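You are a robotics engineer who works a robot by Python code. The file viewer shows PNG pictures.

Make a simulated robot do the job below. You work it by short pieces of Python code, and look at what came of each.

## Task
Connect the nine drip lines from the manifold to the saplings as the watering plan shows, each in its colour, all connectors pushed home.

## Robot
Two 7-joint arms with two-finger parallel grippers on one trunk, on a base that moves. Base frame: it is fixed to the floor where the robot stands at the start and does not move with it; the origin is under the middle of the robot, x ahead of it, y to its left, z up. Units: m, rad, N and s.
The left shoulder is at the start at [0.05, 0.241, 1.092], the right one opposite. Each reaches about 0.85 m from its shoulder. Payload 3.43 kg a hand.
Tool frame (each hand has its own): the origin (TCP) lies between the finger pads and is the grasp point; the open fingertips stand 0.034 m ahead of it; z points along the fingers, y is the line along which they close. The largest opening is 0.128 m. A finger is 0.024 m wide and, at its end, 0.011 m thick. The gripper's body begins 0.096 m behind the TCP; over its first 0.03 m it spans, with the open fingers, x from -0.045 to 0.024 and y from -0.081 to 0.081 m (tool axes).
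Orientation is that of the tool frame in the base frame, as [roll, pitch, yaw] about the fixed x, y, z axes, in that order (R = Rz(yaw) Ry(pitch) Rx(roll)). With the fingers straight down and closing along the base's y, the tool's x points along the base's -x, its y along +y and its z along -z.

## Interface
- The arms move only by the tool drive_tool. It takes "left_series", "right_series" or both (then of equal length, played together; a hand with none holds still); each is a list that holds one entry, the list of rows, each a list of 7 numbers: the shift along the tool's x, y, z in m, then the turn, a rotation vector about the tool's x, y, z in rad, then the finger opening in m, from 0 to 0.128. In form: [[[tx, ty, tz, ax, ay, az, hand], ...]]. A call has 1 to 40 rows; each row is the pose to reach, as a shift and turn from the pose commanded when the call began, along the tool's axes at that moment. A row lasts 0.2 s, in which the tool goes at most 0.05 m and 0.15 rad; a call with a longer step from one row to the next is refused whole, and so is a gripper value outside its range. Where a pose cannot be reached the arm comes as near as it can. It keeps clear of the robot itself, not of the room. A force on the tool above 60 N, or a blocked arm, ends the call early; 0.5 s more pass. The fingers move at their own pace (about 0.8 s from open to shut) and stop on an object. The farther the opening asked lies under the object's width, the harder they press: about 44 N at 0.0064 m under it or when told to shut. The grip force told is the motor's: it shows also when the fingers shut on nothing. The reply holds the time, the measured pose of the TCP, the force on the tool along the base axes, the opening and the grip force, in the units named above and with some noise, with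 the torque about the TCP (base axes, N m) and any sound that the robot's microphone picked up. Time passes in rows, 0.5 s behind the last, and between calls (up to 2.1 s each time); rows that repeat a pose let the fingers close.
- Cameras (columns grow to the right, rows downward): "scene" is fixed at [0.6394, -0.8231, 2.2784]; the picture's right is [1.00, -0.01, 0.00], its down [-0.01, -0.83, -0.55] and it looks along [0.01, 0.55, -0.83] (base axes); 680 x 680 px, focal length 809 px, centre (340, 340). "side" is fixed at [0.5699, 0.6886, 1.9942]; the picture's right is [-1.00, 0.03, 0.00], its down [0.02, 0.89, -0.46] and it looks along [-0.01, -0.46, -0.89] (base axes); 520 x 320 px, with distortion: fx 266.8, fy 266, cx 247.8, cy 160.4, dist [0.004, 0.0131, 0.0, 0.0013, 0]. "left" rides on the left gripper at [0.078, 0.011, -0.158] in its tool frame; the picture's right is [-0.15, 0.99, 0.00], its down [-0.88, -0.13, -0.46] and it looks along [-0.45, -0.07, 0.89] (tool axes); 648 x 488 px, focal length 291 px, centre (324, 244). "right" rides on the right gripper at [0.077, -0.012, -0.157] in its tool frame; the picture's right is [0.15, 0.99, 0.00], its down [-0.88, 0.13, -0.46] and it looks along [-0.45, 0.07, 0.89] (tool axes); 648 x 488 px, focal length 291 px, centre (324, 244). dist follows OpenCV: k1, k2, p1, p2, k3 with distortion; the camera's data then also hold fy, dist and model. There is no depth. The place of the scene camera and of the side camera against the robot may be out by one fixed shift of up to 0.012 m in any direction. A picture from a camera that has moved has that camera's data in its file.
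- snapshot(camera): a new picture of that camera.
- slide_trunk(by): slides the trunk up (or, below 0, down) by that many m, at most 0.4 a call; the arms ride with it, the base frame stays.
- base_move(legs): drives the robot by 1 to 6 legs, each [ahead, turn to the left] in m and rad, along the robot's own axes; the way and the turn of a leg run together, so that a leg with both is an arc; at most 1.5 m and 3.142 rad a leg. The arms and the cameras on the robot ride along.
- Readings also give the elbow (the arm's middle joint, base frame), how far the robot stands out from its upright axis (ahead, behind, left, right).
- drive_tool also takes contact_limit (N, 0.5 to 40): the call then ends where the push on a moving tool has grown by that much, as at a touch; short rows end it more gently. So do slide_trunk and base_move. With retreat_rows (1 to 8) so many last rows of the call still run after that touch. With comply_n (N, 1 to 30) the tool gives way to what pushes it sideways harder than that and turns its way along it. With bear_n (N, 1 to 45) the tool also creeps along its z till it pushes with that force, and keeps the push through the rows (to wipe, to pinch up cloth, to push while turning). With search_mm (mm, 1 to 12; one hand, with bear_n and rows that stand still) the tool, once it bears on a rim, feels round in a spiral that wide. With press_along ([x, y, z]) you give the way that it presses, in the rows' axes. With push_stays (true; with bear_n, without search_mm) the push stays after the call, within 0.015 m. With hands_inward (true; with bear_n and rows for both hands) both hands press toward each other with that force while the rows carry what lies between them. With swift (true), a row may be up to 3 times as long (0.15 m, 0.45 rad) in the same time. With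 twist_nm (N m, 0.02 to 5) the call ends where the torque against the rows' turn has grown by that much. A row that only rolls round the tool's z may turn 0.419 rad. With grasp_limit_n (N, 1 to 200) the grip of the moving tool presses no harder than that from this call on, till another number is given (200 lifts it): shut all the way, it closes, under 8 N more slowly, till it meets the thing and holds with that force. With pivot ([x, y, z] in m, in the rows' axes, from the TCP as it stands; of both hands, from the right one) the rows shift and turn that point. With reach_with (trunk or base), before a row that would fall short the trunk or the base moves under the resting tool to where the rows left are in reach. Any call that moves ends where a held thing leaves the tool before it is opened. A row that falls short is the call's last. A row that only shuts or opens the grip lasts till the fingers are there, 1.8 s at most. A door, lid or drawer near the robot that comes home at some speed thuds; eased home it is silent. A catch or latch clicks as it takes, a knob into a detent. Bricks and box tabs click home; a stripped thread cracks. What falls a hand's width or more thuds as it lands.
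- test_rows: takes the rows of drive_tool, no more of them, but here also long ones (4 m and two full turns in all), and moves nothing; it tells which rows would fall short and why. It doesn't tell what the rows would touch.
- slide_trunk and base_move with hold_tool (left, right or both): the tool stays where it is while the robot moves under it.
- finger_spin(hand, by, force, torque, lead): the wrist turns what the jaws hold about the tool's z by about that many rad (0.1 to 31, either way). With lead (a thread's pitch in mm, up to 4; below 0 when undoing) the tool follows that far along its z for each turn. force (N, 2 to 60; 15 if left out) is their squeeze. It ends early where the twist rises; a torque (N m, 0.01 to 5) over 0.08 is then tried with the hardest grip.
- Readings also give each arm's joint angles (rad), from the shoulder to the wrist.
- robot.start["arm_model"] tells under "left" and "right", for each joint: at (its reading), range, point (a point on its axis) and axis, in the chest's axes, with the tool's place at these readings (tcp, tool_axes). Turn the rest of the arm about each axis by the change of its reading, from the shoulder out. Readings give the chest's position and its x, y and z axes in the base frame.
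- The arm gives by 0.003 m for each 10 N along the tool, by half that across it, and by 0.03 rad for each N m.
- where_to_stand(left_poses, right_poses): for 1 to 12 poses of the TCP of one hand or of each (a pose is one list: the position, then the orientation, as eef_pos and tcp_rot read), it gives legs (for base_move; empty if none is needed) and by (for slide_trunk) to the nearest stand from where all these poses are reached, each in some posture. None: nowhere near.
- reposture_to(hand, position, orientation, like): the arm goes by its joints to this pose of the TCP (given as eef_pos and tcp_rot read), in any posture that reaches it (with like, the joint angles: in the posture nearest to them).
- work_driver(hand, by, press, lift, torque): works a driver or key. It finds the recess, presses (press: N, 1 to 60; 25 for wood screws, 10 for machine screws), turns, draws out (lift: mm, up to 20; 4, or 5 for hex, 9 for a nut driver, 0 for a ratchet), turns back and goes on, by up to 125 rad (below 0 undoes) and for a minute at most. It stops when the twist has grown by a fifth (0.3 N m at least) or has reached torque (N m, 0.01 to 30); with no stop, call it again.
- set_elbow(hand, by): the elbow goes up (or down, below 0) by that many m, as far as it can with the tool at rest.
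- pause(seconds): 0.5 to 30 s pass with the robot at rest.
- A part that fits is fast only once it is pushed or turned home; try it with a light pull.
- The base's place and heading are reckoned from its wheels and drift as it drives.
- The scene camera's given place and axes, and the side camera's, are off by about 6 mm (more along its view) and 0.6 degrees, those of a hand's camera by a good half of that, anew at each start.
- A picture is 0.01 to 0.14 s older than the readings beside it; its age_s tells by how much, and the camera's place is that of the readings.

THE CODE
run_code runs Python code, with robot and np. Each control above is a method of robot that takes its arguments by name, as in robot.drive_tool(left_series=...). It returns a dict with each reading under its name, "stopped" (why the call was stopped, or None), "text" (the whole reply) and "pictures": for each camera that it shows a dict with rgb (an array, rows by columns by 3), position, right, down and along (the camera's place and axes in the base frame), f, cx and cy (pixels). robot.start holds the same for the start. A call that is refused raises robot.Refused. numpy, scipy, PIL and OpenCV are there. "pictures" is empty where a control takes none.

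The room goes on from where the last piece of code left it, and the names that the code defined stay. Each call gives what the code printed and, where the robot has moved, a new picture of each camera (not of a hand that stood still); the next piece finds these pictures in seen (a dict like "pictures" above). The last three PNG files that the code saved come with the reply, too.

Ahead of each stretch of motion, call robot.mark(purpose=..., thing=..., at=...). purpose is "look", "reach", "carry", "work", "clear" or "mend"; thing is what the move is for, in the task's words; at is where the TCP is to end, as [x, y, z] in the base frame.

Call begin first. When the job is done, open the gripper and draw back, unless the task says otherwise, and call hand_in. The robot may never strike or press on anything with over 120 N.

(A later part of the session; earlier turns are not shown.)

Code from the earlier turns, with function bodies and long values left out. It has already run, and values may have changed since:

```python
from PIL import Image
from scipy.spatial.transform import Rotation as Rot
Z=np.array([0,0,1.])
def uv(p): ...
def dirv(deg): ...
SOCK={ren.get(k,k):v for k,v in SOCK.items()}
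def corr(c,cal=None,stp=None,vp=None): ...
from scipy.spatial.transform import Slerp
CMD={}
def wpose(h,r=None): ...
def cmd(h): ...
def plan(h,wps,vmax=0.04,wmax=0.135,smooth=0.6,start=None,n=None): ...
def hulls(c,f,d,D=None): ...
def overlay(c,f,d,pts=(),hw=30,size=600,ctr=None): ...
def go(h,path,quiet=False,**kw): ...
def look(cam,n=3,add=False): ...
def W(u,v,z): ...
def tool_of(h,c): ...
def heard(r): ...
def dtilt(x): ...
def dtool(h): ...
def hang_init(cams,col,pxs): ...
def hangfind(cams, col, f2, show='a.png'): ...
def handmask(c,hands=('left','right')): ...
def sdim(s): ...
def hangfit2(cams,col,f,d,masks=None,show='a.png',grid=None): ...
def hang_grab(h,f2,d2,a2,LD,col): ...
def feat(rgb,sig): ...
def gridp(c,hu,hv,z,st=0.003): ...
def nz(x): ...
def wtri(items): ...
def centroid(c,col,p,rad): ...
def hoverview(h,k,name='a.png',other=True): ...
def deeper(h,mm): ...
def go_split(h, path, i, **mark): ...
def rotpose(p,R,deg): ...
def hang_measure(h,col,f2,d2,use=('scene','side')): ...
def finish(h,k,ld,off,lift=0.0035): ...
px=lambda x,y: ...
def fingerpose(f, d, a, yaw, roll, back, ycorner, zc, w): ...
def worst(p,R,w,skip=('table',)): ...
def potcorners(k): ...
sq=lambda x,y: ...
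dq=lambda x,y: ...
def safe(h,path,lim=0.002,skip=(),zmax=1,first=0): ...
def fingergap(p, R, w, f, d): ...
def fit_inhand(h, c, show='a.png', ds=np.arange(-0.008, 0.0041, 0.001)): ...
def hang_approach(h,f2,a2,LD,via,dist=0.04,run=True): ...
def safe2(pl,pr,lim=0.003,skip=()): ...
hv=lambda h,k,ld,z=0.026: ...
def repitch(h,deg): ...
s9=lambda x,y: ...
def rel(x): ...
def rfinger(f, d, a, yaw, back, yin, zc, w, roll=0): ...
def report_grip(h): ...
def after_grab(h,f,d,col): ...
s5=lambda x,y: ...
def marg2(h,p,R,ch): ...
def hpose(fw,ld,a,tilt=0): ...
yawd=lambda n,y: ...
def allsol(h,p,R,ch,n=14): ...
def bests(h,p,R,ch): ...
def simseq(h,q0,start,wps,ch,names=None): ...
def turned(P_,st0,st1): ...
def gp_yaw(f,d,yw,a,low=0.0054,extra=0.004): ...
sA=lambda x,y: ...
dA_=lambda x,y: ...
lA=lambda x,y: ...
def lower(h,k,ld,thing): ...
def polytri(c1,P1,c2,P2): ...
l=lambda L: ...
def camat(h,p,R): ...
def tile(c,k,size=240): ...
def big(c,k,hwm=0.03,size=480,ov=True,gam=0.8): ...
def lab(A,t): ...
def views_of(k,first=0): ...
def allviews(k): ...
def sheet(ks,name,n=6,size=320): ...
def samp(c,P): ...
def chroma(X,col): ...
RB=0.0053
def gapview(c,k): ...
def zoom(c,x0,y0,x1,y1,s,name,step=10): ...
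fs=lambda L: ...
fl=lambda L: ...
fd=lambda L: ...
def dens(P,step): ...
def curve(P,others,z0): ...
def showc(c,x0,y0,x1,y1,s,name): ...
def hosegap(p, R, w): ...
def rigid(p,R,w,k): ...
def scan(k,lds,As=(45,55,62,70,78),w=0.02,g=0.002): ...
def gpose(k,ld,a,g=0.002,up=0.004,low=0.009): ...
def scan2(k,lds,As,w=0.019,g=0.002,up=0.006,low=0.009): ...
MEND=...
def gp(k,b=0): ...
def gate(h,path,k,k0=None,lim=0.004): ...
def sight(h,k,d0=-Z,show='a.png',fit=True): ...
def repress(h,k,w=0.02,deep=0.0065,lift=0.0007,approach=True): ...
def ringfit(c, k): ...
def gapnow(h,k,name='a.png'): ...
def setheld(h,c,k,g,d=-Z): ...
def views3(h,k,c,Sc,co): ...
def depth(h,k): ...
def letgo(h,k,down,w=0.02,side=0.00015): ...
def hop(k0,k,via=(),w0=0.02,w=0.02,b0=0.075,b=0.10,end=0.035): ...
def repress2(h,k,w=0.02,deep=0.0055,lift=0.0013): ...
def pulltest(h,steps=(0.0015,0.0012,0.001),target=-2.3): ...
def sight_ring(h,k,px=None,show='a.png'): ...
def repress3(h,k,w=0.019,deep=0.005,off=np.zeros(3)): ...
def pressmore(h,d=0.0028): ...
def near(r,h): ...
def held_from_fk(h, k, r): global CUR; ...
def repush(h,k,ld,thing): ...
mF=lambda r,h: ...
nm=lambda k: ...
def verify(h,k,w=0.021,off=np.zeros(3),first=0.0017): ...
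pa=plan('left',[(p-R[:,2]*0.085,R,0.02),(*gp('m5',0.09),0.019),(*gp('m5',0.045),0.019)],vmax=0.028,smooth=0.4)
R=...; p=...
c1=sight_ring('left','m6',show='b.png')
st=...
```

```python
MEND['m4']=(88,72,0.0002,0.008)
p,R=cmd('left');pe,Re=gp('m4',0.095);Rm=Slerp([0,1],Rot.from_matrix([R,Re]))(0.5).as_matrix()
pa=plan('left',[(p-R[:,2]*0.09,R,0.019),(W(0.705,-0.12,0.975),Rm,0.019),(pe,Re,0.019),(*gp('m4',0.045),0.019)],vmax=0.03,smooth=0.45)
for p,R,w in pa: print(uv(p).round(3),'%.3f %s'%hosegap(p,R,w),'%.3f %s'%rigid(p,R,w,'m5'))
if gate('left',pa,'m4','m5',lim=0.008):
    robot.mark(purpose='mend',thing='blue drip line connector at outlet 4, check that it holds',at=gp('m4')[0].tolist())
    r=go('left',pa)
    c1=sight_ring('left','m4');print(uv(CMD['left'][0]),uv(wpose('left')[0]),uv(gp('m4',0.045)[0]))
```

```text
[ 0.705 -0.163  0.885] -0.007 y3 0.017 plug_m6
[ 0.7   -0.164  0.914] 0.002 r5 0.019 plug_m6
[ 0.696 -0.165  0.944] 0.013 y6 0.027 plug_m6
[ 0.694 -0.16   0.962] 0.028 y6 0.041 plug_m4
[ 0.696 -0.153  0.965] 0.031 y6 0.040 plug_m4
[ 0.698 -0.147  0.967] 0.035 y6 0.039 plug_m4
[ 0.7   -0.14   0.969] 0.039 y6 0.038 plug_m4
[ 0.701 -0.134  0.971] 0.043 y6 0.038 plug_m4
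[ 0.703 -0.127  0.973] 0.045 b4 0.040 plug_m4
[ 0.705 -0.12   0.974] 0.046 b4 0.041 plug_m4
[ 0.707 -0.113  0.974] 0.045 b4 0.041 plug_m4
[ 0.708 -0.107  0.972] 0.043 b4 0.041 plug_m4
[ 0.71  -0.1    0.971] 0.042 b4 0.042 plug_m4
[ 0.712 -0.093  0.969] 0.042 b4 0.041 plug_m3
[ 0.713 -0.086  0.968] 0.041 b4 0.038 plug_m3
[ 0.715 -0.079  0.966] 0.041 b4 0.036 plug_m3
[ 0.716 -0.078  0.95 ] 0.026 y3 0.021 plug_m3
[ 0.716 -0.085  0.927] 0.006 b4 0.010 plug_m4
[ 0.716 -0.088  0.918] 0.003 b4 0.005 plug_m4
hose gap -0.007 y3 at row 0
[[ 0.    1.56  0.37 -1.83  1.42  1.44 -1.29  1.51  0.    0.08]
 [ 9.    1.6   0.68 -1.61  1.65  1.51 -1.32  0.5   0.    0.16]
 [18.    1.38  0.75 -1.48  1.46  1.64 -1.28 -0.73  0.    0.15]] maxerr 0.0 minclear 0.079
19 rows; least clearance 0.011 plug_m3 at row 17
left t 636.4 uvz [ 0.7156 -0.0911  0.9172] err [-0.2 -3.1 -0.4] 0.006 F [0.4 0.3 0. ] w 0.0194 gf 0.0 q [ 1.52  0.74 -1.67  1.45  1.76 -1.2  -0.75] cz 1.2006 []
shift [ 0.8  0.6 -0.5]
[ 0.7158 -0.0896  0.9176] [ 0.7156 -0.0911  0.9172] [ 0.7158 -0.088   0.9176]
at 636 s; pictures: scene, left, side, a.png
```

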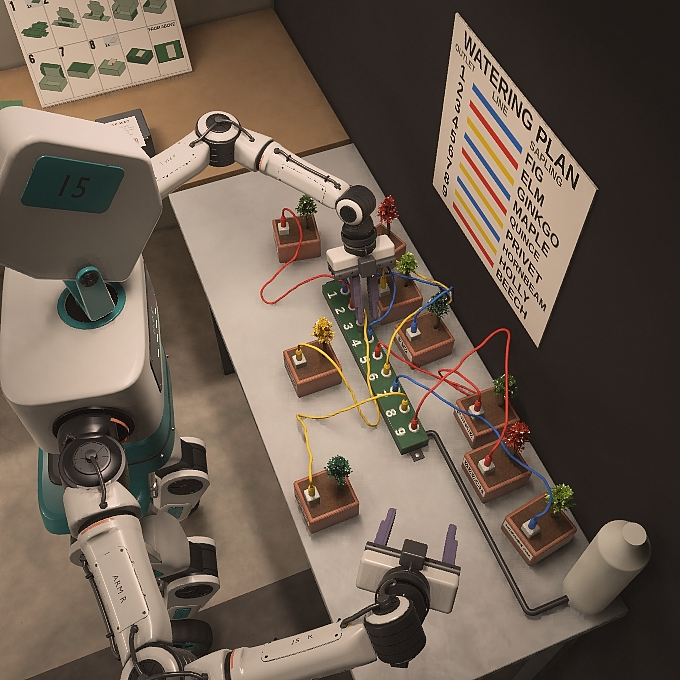

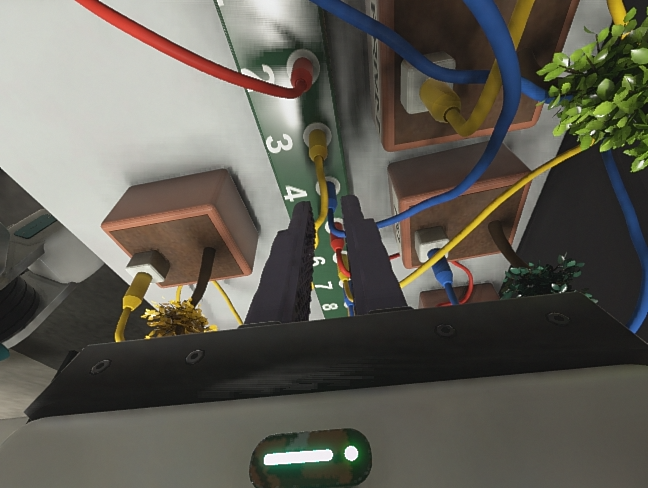

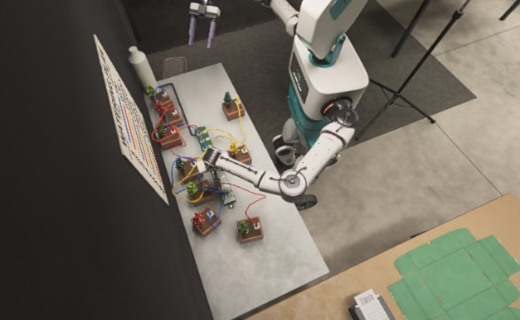

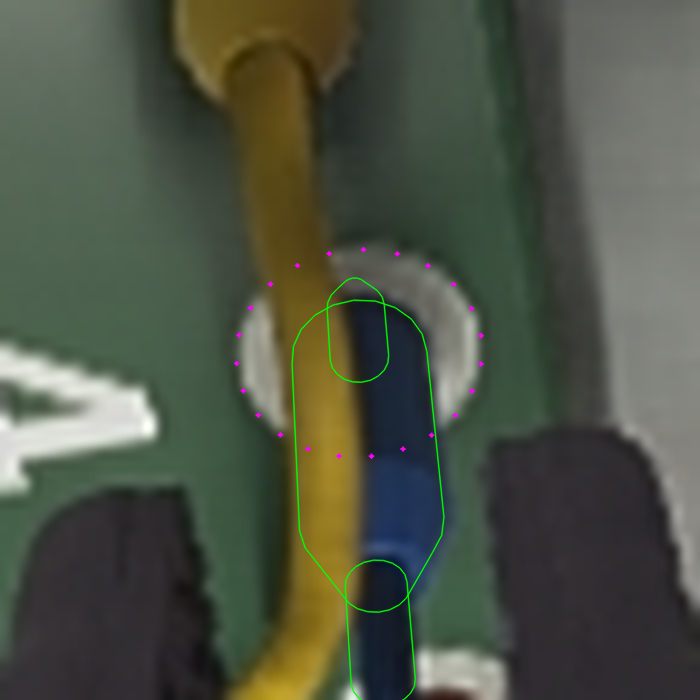

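```python
st=verify('left','m4',w=0.019,first=0.0017);print(st);c=gapnow('left','m4')
```

```text
hose gap -0.001 y3 at row 1
[[ 0.    1.49  0.74 -1.65  1.45  1.74 -1.2  -0.75  0.    0.14]
 [ 2.    1.41  0.71 -1.61  1.43  1.69 -1.18 -0.75  0.    0.12]
 [ 4.    1.36  0.7  -1.57  1.41  1.65 -1.18 -0.74  0.    0.11]] maxerr 0.0 minclear 0.11
5 rows; least clearance 0.011 plug_m3 at row 4
left t 639.2 uvz [ 0.7153 -0.1016  0.8729] err [ 0.   0.3 -1.9] 0.008 F [ 0.6  0.2 -1. ] w 0.0114 gf 44.1 q [ 1.43  0.7  -1.7   1.41  1.71 -1.1  -0.75] cz 1.2054 []
pulled 1.7 rose 0.0 [ 0.7 -1.  -4.4] []
left t 641.1 uvz [ 0.7159 -0.1016  0.8727] err [0.5 0.2 4.6] 0.006 F [-4.   5.2  9.3] w 0.0114 gf 43.8 q [ 1.42  0.69 -1.69  1.4   1.72 -1.1  -0.76] cz 1.2054 []
press [-4.1  5.   9.8] sank 0.2
left t 641.9 uvz [ 0.7159 -0.1015  0.8726] err [0.5 0.3 7.3] 0.008 F [-5.4  5.  15.5] w 0.0114 gf 43.7 q [ 1.42  0.69 -1.69  1.39  1.72 -1.1  -0.77] cz 1.2054 []
[-5.4  4.7 15. ] sank 0.1
left t 643.0 uvz [ 0.7154 -0.1009  0.8696] err [ 0.8  0.2 -0.2] 0.007 F [-0.5  1.3  0. ] w 0.0181 gf 0.0 q [ 1.42  0.7  -1.69  1.41  1.7  -1.09 -0.76] cz 1.205 []
done
gap None
at 643 s; pictures: scene, left, side, a.png
```

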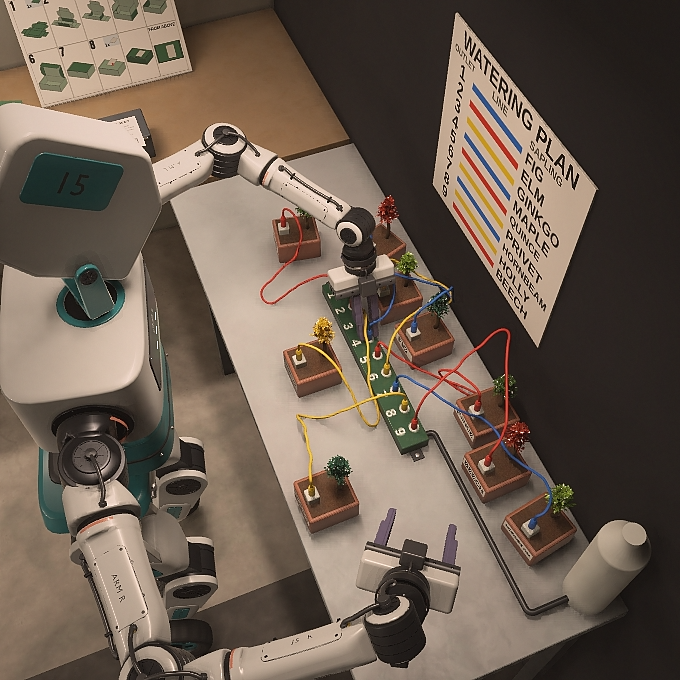

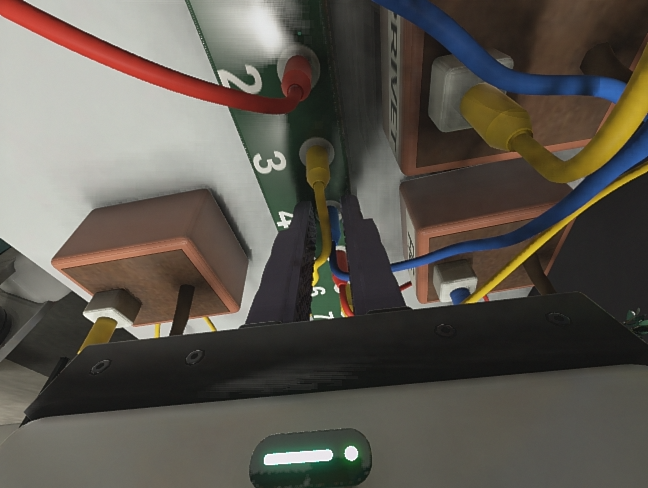

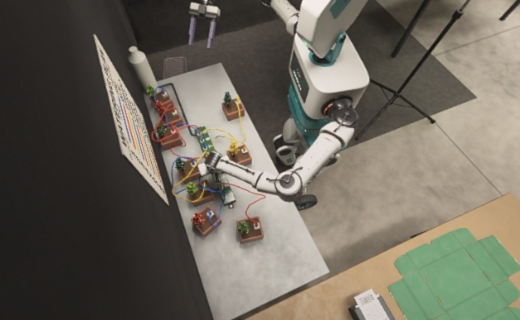

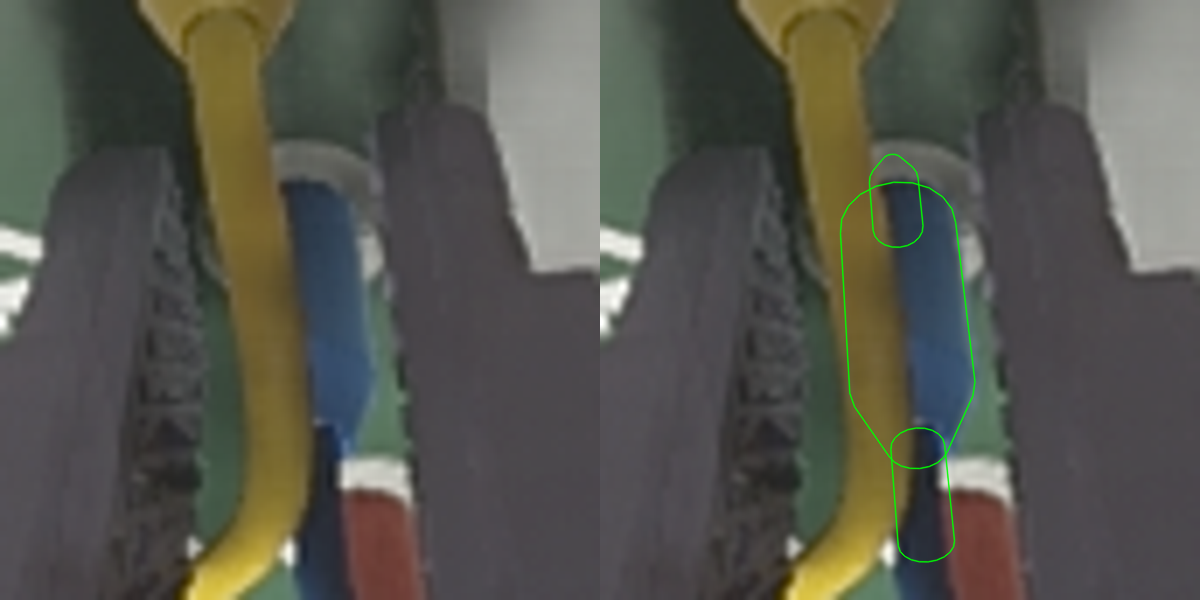

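```python
MEND['ginkgo']=(105,57,0.0002,0.0055)
p,R=cmd('left');pe,Re=gp('ginkgo',0.085);Rm=Slerp([0,1],Rot.from_matrix([R,Re]))([0.3,0.75]).as_matrix()
pa=plan('left',[(p-R[:,2]*0.08,R,0.019),(W(0.68,-0.05,0.98),Rm[0],0.02),(W(0.59,-0.045,0.99),Rm[1],0.021),(pe,Re,0.021),(*gp('ginkgo',0.033),0.021)],vmax=0.034,smooth=0.5)
if gate('left',pa,'ginkgo','m4'):
    robot.mark(purpose='mend',thing='yellow drip line connector at the ginkgo, check that it holds',at=gp('ginkgo')[0].tolist())
    r=go('left',pa)
    c0=corr(look('left',8));CMD['left']=tool_of('left',c0);print(uv(CMD['left'][0]),uv(wpose('left')[0]),uv(gp('ginkgo',0.033)[0]))
    T=[overlay(c0,SOCK['ginkgo'],-Z,[SOCK['ginkgo']],hw=36,size=500)]
    for k in('m4','m5'):
        cc=ringfit(c0,k);print(k,gapview(cc,k));T.append(lab(big(cc,k,hwm=0.035,ov=False,size=500,gam=0.7),k))
    Image.fromarray(np.hstack(T)).save('a.png')
```

```text
hose gap 0.001 y3 at row 0
[[ 0.    1.42  0.71 -1.65  1.42  1.7  -1.14 -0.75  0.    0.12]
 [ 5.    1.46  1.15 -1.47  1.99  1.72 -1.17 -0.45  0.    0.2 ]
 [10.    1.28  1.2  -1.49  2.36  1.33 -0.94  0.06  0.    0.09]] maxerr 0.0 minclear 0.093
11 rows; least clearance 0.009 plug_m3 at row 0
left t 645.8 uvz [ 0.5386 -0.0984  0.9479] err [-2.3  1.3 -1.2] 0.007 F [-0.  -0.1 -0.7] w 0.0202 gf 0.1 q [ 1.49  1.2  -1.72  2.37  1.35 -0.86  0.08] cz 1.2021 []
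[ 0.5391 -0.0978  0.947 ] [ 0.5386 -0.0984  0.9479] [ 0.5409 -0.0997  0.9491]
m4 (array([-0.1, -0. , -0.4]), np.float64(38.49817293968855), np.float64(0.011100000000000011))
m5 (array([ 0.1,  0.2, -0.1]), np.float64(35.402235993944046), np.float64(0.011300000000000011))
at 646 s; pictures: scene, left, side, a.png
```

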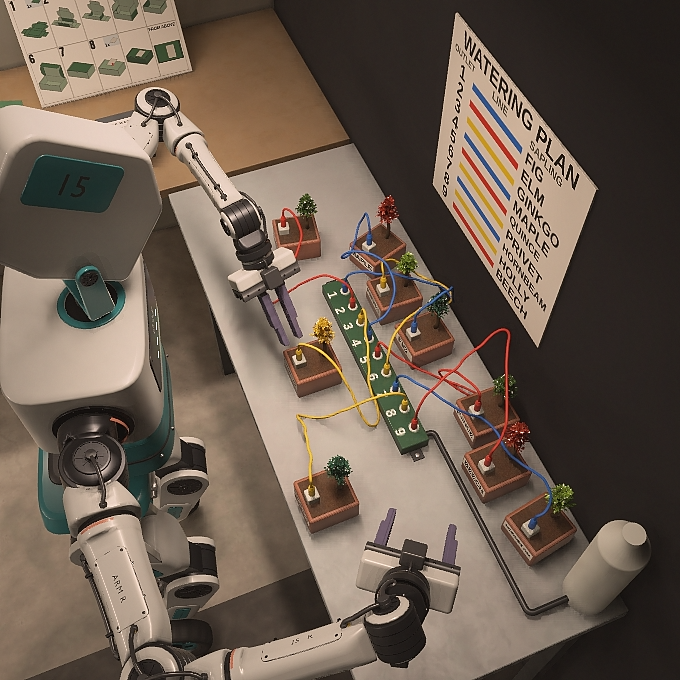

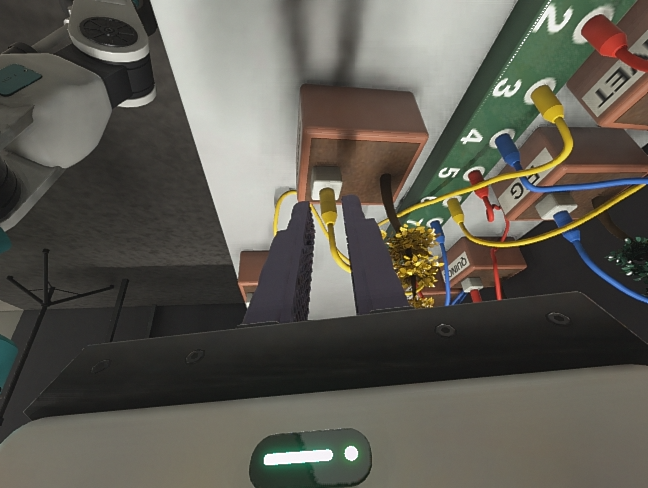

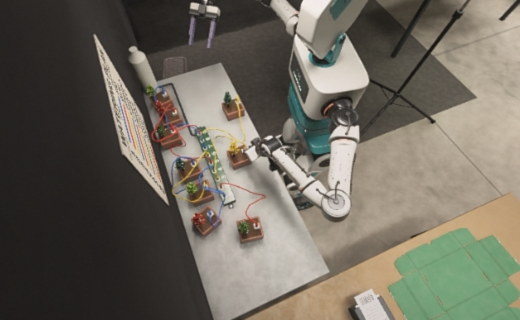

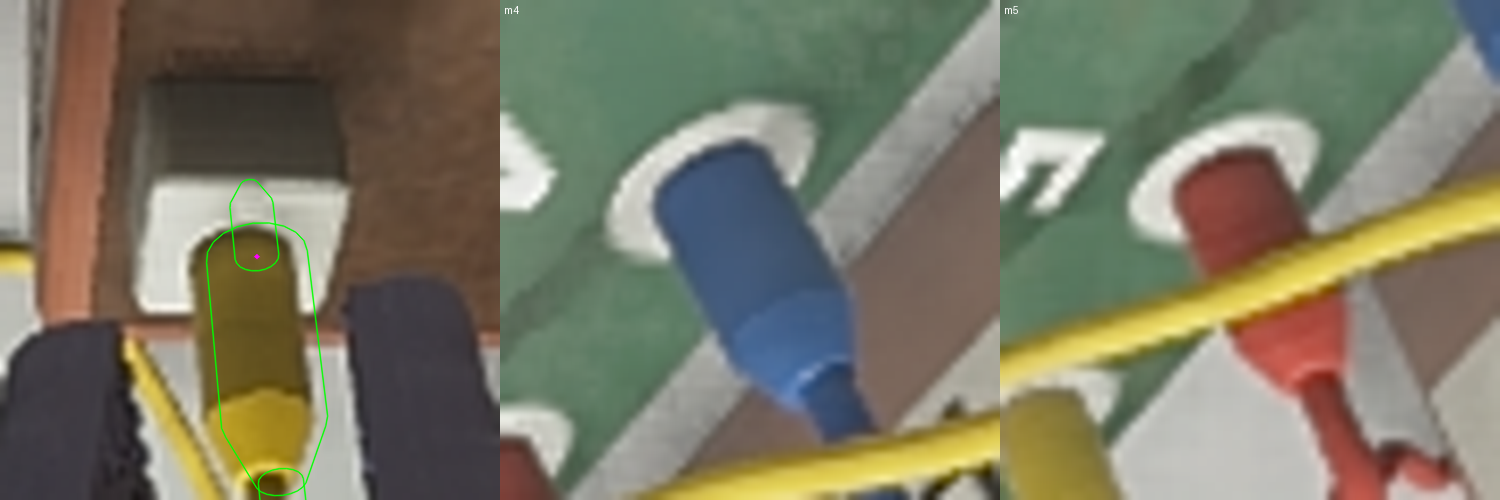

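```python
import inspect
c0=corr(look('left',6))
Image.fromarray(c0['rgb']).save('b.png')
Image.fromarray(np.hstack([overlay(c0,SOCK['ginkgo']+Z*0.0002,-Z,[SOCK['ginkgo']],hw=36,size=500),big(c0,'ginkgo',ov=False,size=500)])).save('a.png')
print(uv(c0['position']),uv(c0['right']),uv(c0['down']),uv(SOCK['ginkgo']))
```

```text
[0.511  0.0467 1.0362] [0.9887 0.13   0.075 ] [ 0.0002 -0.5008  0.8656] [ 0.5506 -0.136   0.8806]
at 646 s; pictures: b.png, a.png
```

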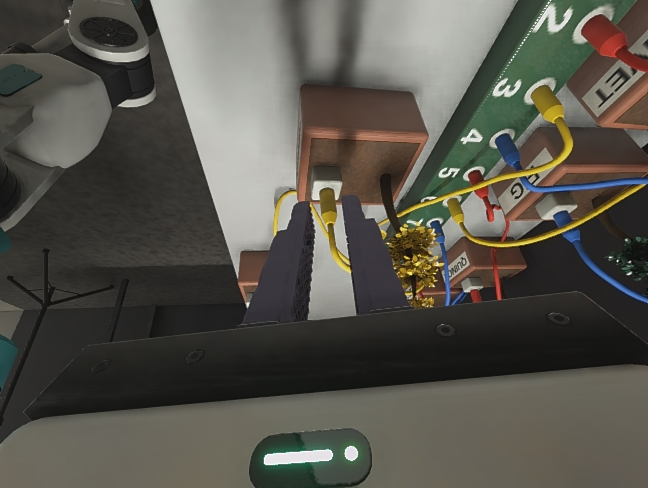

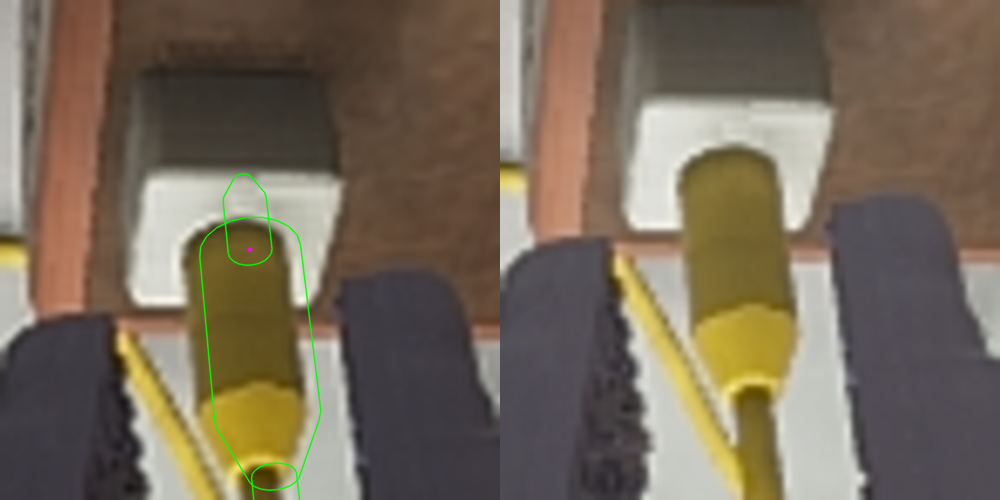

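```python
off=-c0['right']*0.0019
robot.mark(purpose='reach',thing='yellow drip line connector at the ginkgo',at=(gp('ginkgo')[0]+off).tolist())
print(verify('left','ginkgo',w=0.021,off=off,first=0.0015))
```

```text
hose gap 0.008 y3 at row 3
[[ 0.    1.45  1.19 -1.69  2.36  1.32 -0.86  0.09  0.    0.09]
 [ 1.    1.4   1.15 -1.67  2.34  1.27 -0.86  0.12  0.    0.09]
 [ 3.    1.33  1.11 -1.64  2.31  1.22 -0.87  0.14  0.    0.1 ]] maxerr 0.0 minclear 0.092
4 rows; least clearance 0.017 tree_ginkgo at row 3
left t 648.0 uvz [ 0.5453 -0.1195  0.9216] err [ 1.6 -2.2  0.4] 0.008 F [-1.4 -0.3  0.7] w 0.0115 gf 44.1 q [ 1.42  1.1  -1.74  2.31  1.23 -0.83  0.17] cz 1.2021 []
pulled 1.5 rose 0.0 [-2.4 -1.6 -1.6] []
pulled 2.5 rose 2.0 [-0.2 -0.8 -5.4] []
left t 650.8 uvz [ 0.5448 -0.1189  0.9221] err [ 1.6 -1.4  7.6] 0.008 F [-3.9  4.9 10.3] w 0.0114 gf 43.9 q [ 1.42  1.11 -1.73  2.31  1.22 -0.82  0.17] cz 1.2019 []
press [-4.1  5.3 10.9] sank -0.5
left t 651.6 uvz [ 0.5446 -0.119   0.9219] err [ 1.5 -1.4 10.2] 0.017 F [-3.7  6.9 16.9] w 0.0114 gf 43.8 q [ 1.41  1.11 -1.73  2.31  1.22 -0.81  0.16] cz 1.2019 []
[-4.4  6.8 16.6] sank 0.2
left t 652.6 uvz [ 0.5448 -0.1192  0.9195] err [ 2.3 -2.6  3.3] 0.004 F [-1.   0.4  0.9] w 0.0206 gf 0.1 q [ 1.41  1.1  -1.73  2.31  1.21 -0.83  0.17] cz 1.2023 []
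done
at 653 s; pictures: scene, left, side
```

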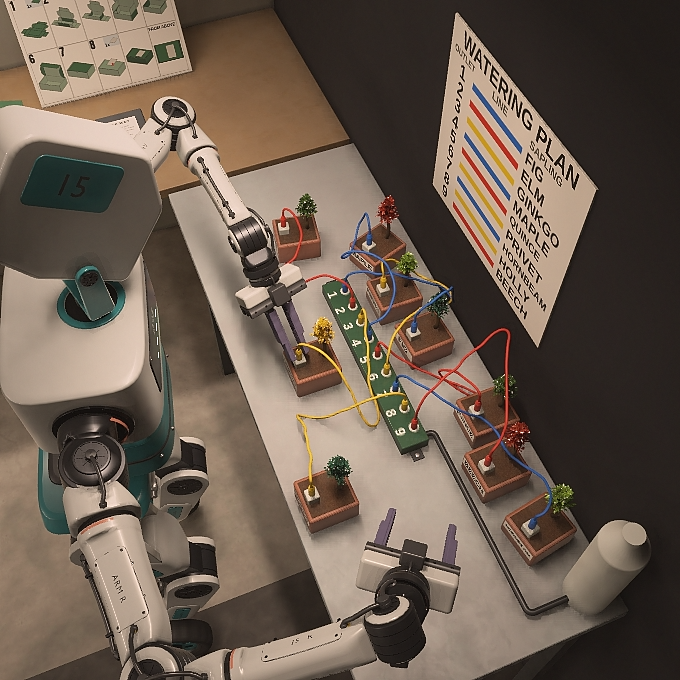

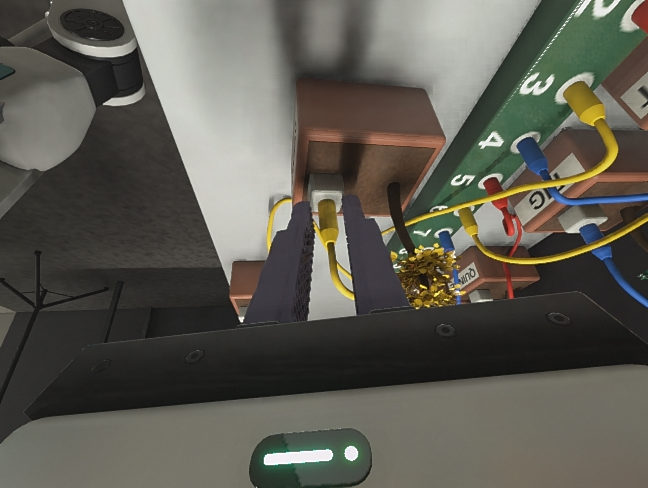

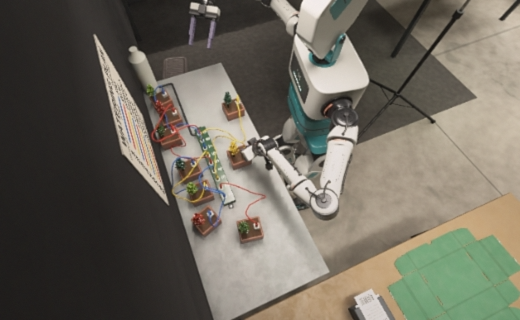

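```python
c1=gapnow('left','ginkgo')
Image.fromarray(np.hstack([big(c0,'ginkgo',ov=False,size=600,gam=0.7),big(c1,'ginkgo',ov=False,size=600,gam=0.7)])).save('b.png')
```

```text
gap (array([2.7, 2.2, 0.7]), np.float64(37.614592796814314), None)
at 653 s; pictures: a.png, b.png
```

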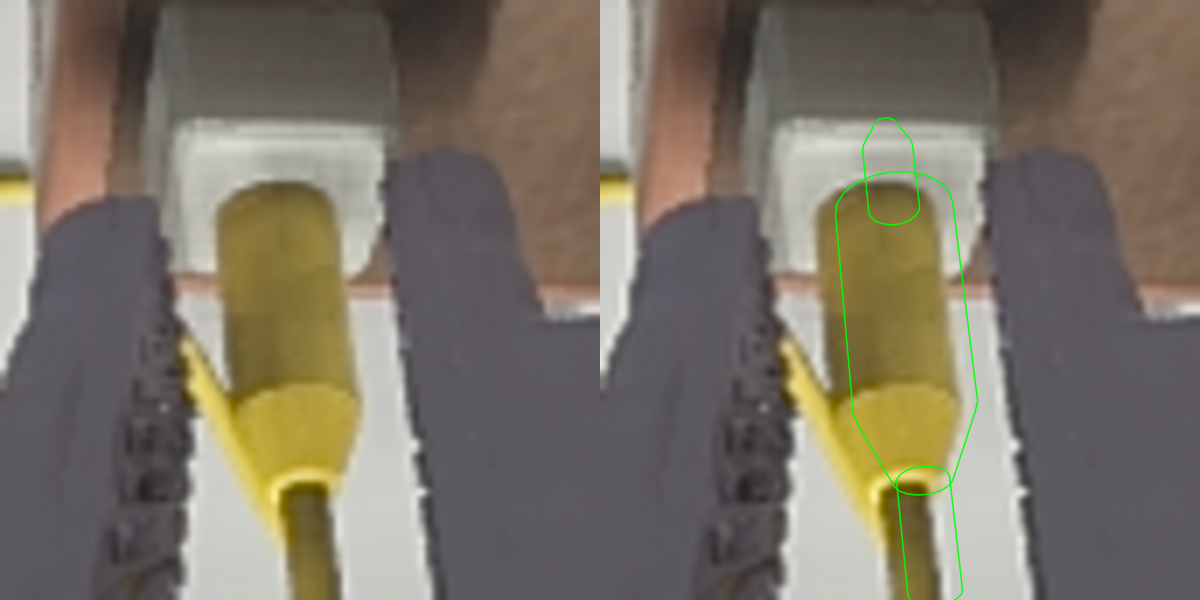

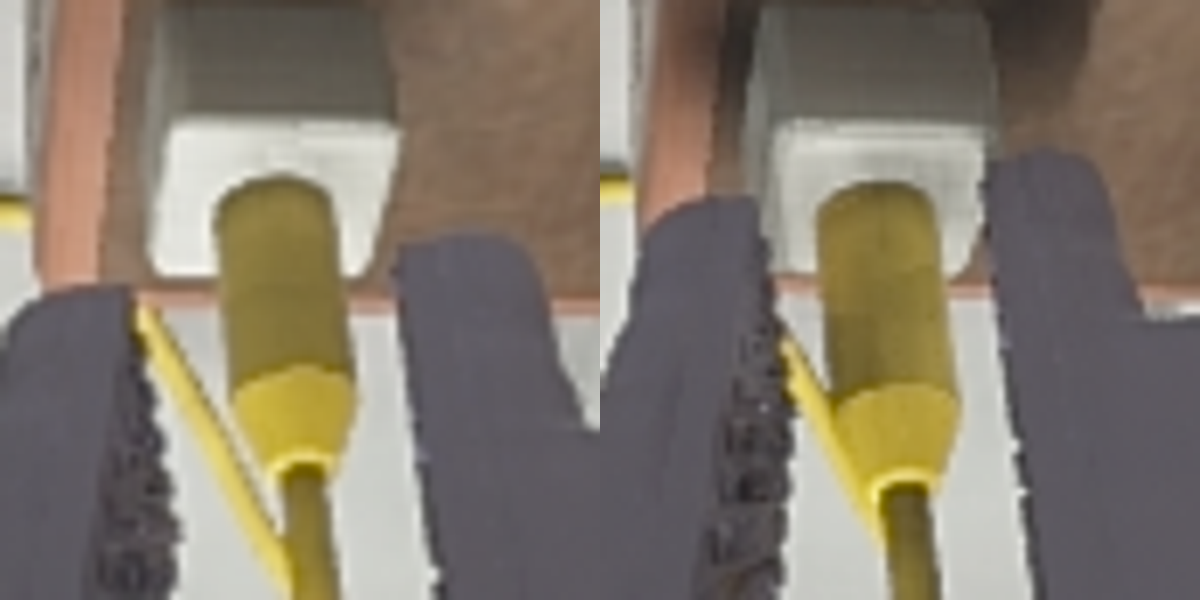

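```python
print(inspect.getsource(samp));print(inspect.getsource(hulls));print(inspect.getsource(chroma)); print(RB)
try: print(OBS['cube_ginkgo'])
except Exception as e: print(e)
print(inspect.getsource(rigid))
def rect(c,S_,n,size=0.02,res=0.0001,zplane=0):
    # top-plane rectification
    t=np.cross(Z,n);a=np.arange(-size,size,res);A,B=np.meshgrid(a,a)
    P=S_+Z*zplane+A.reshape(-1,1)*t+B.reshape(-1,1)*n
    return np.clip(samp(c,P).reshape(len(a),len(a),3),0,255).astype(np.uint8)
n=dirv(90)
Image.fromarray(np.hstack([rect(c,SOCK['ginkgo'],n,0.025) for c in(c0,c1)])).save('a.png')
```

```text
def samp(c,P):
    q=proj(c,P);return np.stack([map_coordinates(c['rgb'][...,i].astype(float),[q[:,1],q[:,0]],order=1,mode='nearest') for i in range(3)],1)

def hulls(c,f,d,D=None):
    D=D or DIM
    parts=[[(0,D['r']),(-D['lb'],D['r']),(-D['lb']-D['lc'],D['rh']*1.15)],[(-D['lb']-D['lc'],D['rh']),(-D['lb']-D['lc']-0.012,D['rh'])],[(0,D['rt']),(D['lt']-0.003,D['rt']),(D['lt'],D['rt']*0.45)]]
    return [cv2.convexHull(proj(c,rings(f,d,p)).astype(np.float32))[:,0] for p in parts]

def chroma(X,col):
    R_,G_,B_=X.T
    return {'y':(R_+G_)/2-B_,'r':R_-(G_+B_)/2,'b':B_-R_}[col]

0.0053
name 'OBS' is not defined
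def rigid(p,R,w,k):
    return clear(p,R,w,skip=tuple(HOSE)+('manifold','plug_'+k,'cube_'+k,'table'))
at 653 s; pictures: a.png
```

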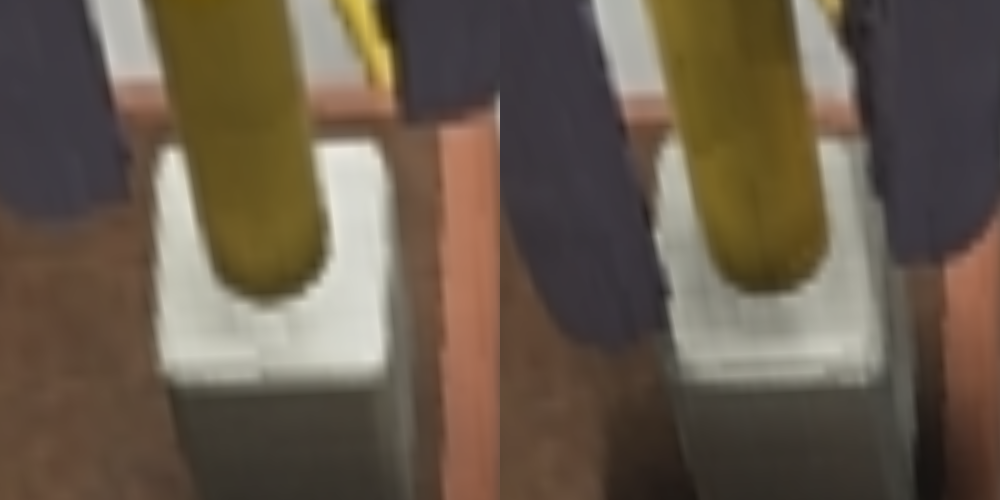

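```python
h='left'
p,R=cmd(h)
robot.mark(purpose='work',thing='press the yellow connector at the ginkgo home',at=(p-Z*0.004).tolist())
r=go(h,[(p,R,0)]);z0=wpose(h)[0][2]
U_=dirv(0);V_=dirv(90)
if 0.009<r[h+'_gripper_width']<0.013:
    lat=V_*0.0018-U_*0.0006
    r=go(h,[(p-Z*0.003+lat*0.5,R,0)]+[(p-Z*0.0062+lat,R,0)]*3,contact_limit=28)
    print(mF(r,h).round(1),'sank',(z0-wpose(h)[0][2])*1000,heard(r))
```

```text
left t 653.3 uvz [ 0.5445 -0.1191  0.9195] err [ 2.1 -2.5  3.3] 0.003 F [-0.9 -0.7 -0.2] w 0.0116 gf 43.3 q [ 1.41  1.1  -1.73  2.31  1.21 -0.83  0.17] cz 1.2024 []
left t 654.3 uvz [ 0.5448 -0.118   0.9173] err [ 3.  -3.2  7.3] 0.025 F [-0.3 -1.1 12.8] w 0.0116 gf 43.3 q [ 1.4   1.12 -1.74  2.31  1.19 -0.8   0.16] cz 1.2025 []
[-0.4 -0.8 12.1] sank 2.1999999999999797 []
at 654 s; pictures: scene, left, side
```

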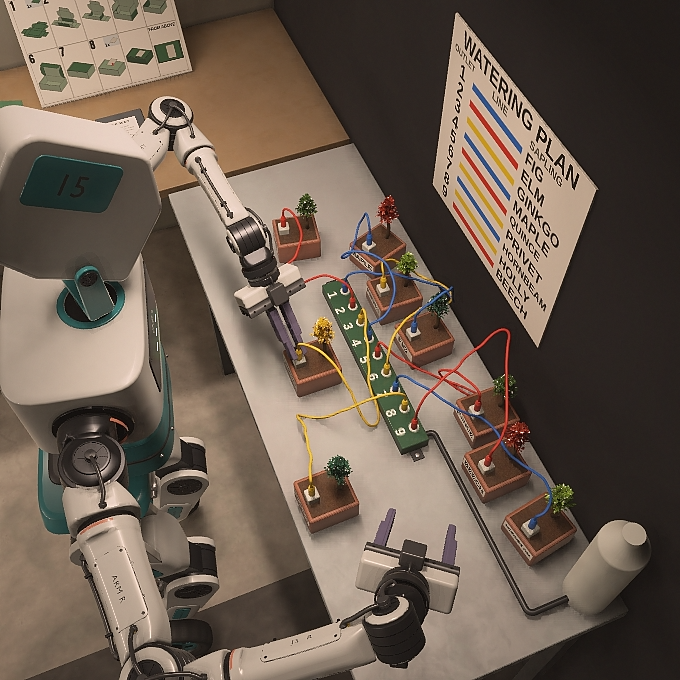

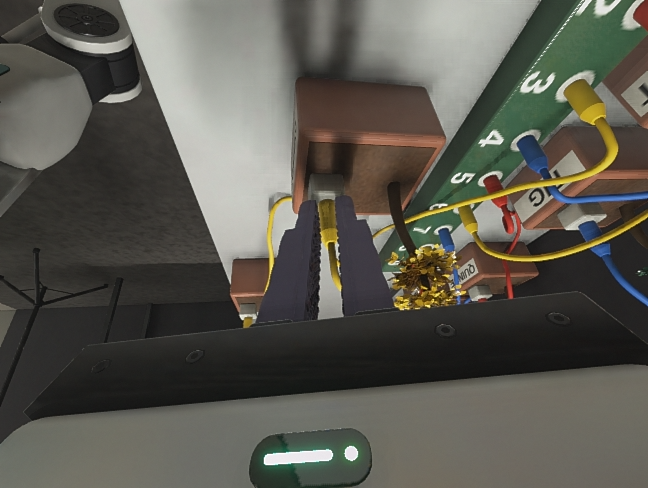

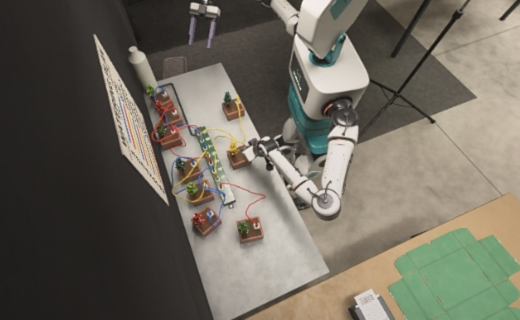

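```python
print(letgo(h,'ginkgo',-0.0025,w=0.021))
c2=gapnow('left','ginkgo',name='b.png')
Image.fromarray(np.hstack([rect(c,SOCK['ginkgo'],dirv(90),0.025) for c in(c0,c1,c2)])).save('a.png')
```

```text
left t 655.7 uvz [ 0.5431 -0.1163  0.9123] err [ 1.3 -1.4 -0.2] 0.005 F [ 0.1 -0.5  0.1] w 0.0204 gf 0.0 q [ 1.4   1.11 -1.74  2.31  1.21 -0.81  0.16] cz 1.2023 []
True
gap (array([1.9, 1.5, 0.6]), np.float64(35.876168515890356), None)
at 656 s; pictures: scene, left, side, b.png, a.png
```

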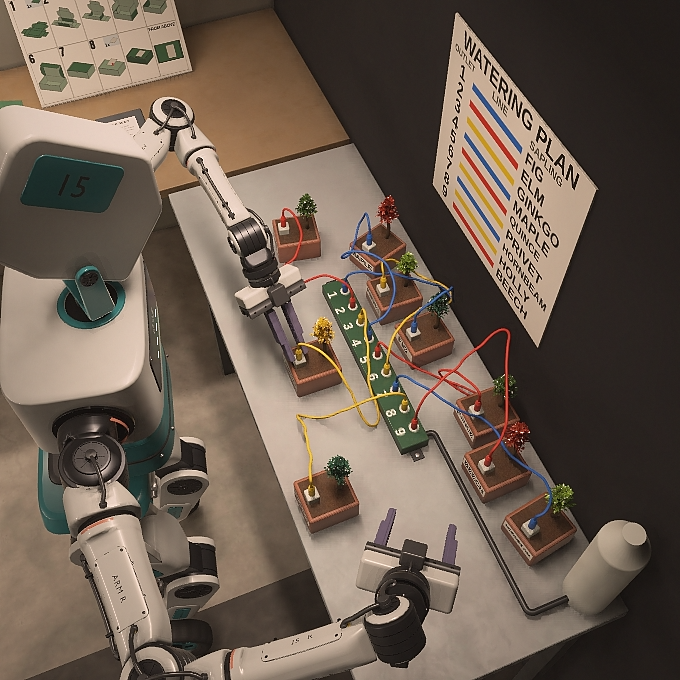

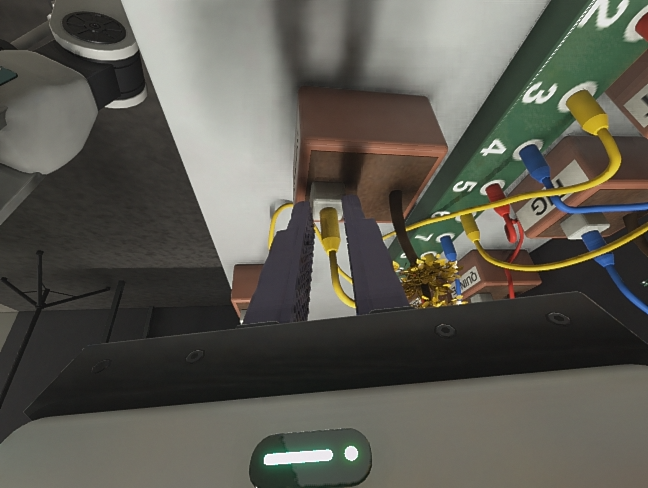

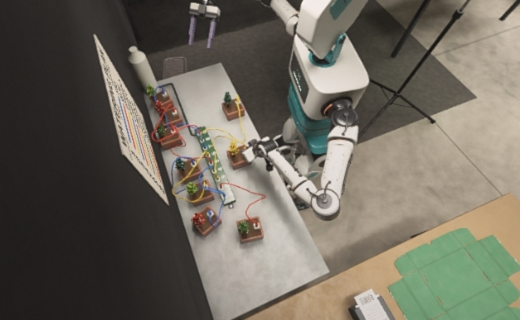

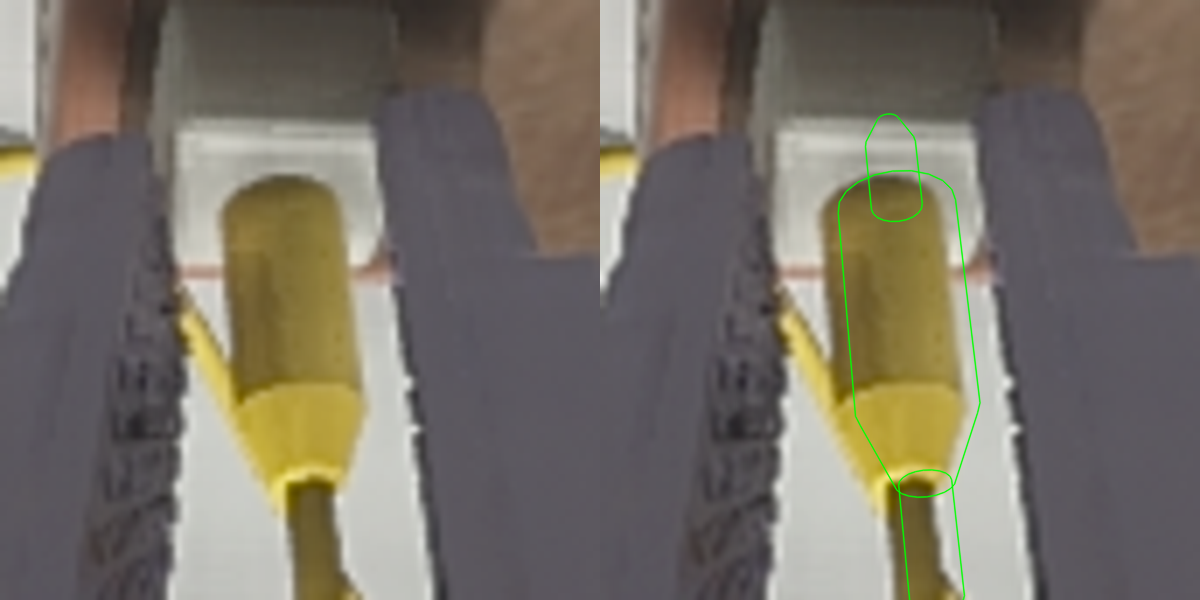

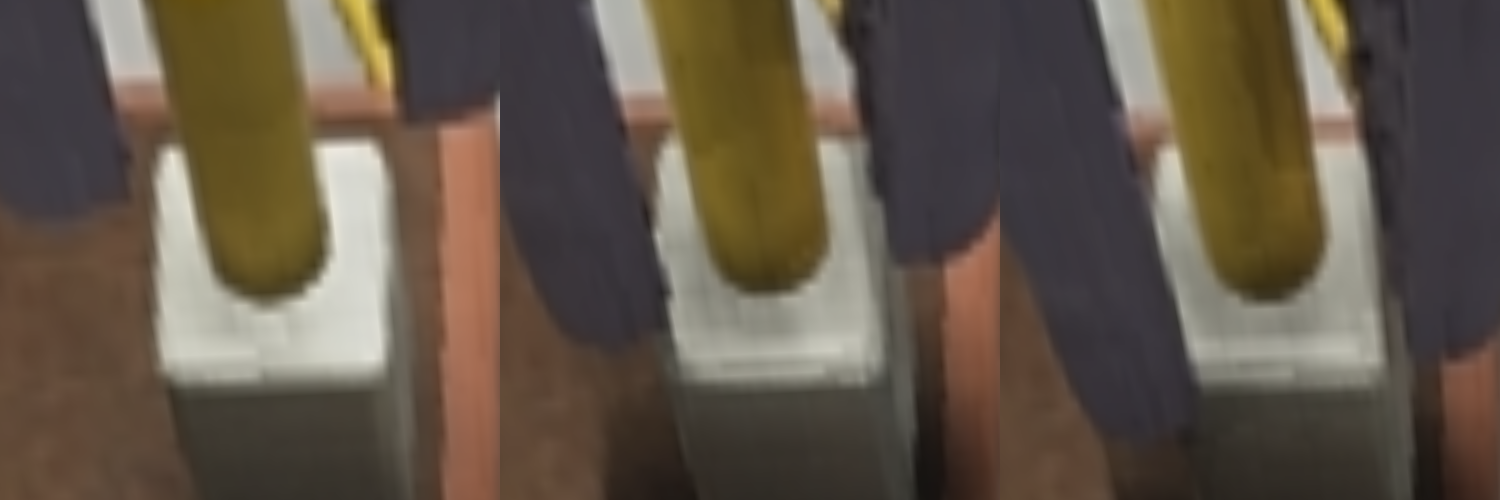

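```python
scan2('privet',[120,135,150,165,180,195,210],[45,55,62,70,78],g=0.0013,up=0.005)
scan2('m1',[110,125,139,150,165,180],[45,53,62,70],g=0.001,up=0.005)
scan2('elm',[90,120,150,165,180,200,220],[45,55,62,70],g=0.001,up=0.005)
print({k:uv(v).round(4).tolist() for k,v in SOCK.items()})
```

```text
privet 120  | 45:  -8 b1  13 tree_priv | 55:  -8 b1  14 tree_priv | 62:  -8 b4  15 tree_priv | 70:  -8 b4  13 tree_priv | 78: -10 y6b  12 tree_priv
privet 135  | 45:  -9 b4  16 tree_priv | 55:  -9 b4  17 tree_priv | 62:  -9 b4  17 tree_priv | 70: -10 b4  17 tree_priv | 78: -11 b4  16 tree_priv
privet 150  | 45:  -8 b1  19 tree_priv | 55:  -8 b1  20 tree_priv | 62:  -8 b1  21 tree_priv | 70:  -8 b1  22 tree_priv | 78:  -8 b1  20 tree_priv
privet 165  | 45:  -6 b1  23 tree_priv | 55:  -6 b1  24 tree_priv | 62:  -6 b1  25 tree_priv | 70:  -6 b1  26 tree_priv | 78:  -6 b1  24 tree_priv
privet 180  | 45:  -5 b1  19 tree_gink | 55:  -5 b1  27 tree_priv | 62:  -5 b1  28 tree_priv | 70:  -5 b1  28 tree_priv | 78:  -5 b1  27 tree_priv
privet 195  | 45:  -4 b1   3 tree_gink | 55:  -4 b1  12 tree_gink | 62:  -4 b1  24 tree_priv | 70:  -4 b1  25 tree_priv | 78:  -4 b1  24 tree_priv
privet 210  | 45:  -2 b1 -49 tree_gink | 55:  -1 b1 -16 tree_gink | 62:  -2 b4  10 tree_gink | 70:  -3 b4  21 tree_priv | 78:  -5 b4  19 tree_priv
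m1 110  | 45: -24 r2 -28 plug_elm | 53:  -7 r2 -12 plug_elm | 62:  -9 b4   2 tree_elm | 70:  -9 b4  21 tree_elm
m1 125  | 45:   7 b1 -12 tree_elm | 53:   2 b4  10 tree_elm | 62:  -3 b4  24 plug_m2 | 70:  -4 b4  24 plug_m2
m1 139  | 45:   7 r2  14 tree_elm | 53:   6 r2  19 tree_elm | 62:   4 b4  20 plug_m2 | 70:   1 b4  20 plug_m2
m1 150  | 45:  -3 r2  19 plug_m2 | 53:  -3 r2  19 plug_m2 | 62:  -2 r2  19 plug_m2 | 70:  -1 r2  18 plug_m2
m1 165  | 45:  -7 r2  18 plug_m2 | 53:  -9 r2  18 plug_m2 | 62: -11 r2  18 plug_m2 | 70:  -8 r2  18 plug_m2
m1 180  | 45:  -1 r2  18 plug_m2 | 53:  -3 r2  18 plug_m2 | 62:  -9 r2  17 plug_m2 | 70: -11 r2  17 plug_m2
elm 90  | 45:   6 r2   8 tree_elm | 55:   6 r2   8 tree_elm | 62:   6 r2   7 tree_elm | 70:   6 r2   7 tree_elm
elm 120  | 45:   6 r2  10 tree_elm | 55:   6 r2  11 tree_elm | 62:   6 r2  12 tree_elm | 70:   6 r2  12 tree_elm
elm 150  | 45:   6 r2  18 tree_elm | 55:   6 r2  18 tree_elm | 62:   6 r2  19 tree_elm | 70:   6 r2  19 tree_elm
elm 165  | 45:   6 r2  21 tree_elm | 55:   6 r2  22 tree_elm | 62:   6 r2  22 tree_elm | 70:   6 r2  23 tree_elm
elm 180  | 45:   6 r2  21 tree_elm | 55:   6 r2  21 tree_elm | 62:   6 r2  22 tree_elm | 70:   5 r2  22 tree_elm
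elm 200  | 45:   6 r2  16 tree_elm | 55:   6 r2  16 tree_elm | 62:   6 r2  17 tree_elm | 70:   4 r2  17 tree_elm
elm 220  | 45:   6 r2  11 tree_elm | 55:   4 r2  11 tree_elm | 62:   1 r2  12 tree_elm | 70:  -2 r2  13 tree_elm
{'m1': [0.7147, 0.0232, 0.8306], 'm2': [0.7148, -0.0228, 0.8306], 'm3': [0.7148, -0.0688, 0.8306], 'm4': [0.7149, -0.1148, 0.8306], 'm5': [0.715, -0.1608, 0.8306], 'm6': [0.715, -0.2068, 0.8306], 'm7': [0.7151, -0.2528, 0.8306], 'm8': [0.7151, -0.2989, 0.8306], 'm9': [0.7152, -0.3449, 0.8306], 'elm': [0.6411, 0.214, 0.8806], 'ginkgo': [0.5506, -0.136, 0.8806], 'maple': [0.8036, 0.0918, 0.8806], 'privet': [0.7819, -0.0327, 0.8806], 'fig': [0.7942, -0.1622, 0.8806], 'quince': [0.8321, -0.3754, 0.8806], 'beech': [0.7962, -0.4884, 0.8806], 'hornbeam': [0.8133, -0.6266, 0.8806], 'holly': [0.4715, -0.4236, 0.8806]}
at 656 s; pictures: none, as the robot has not moved
```

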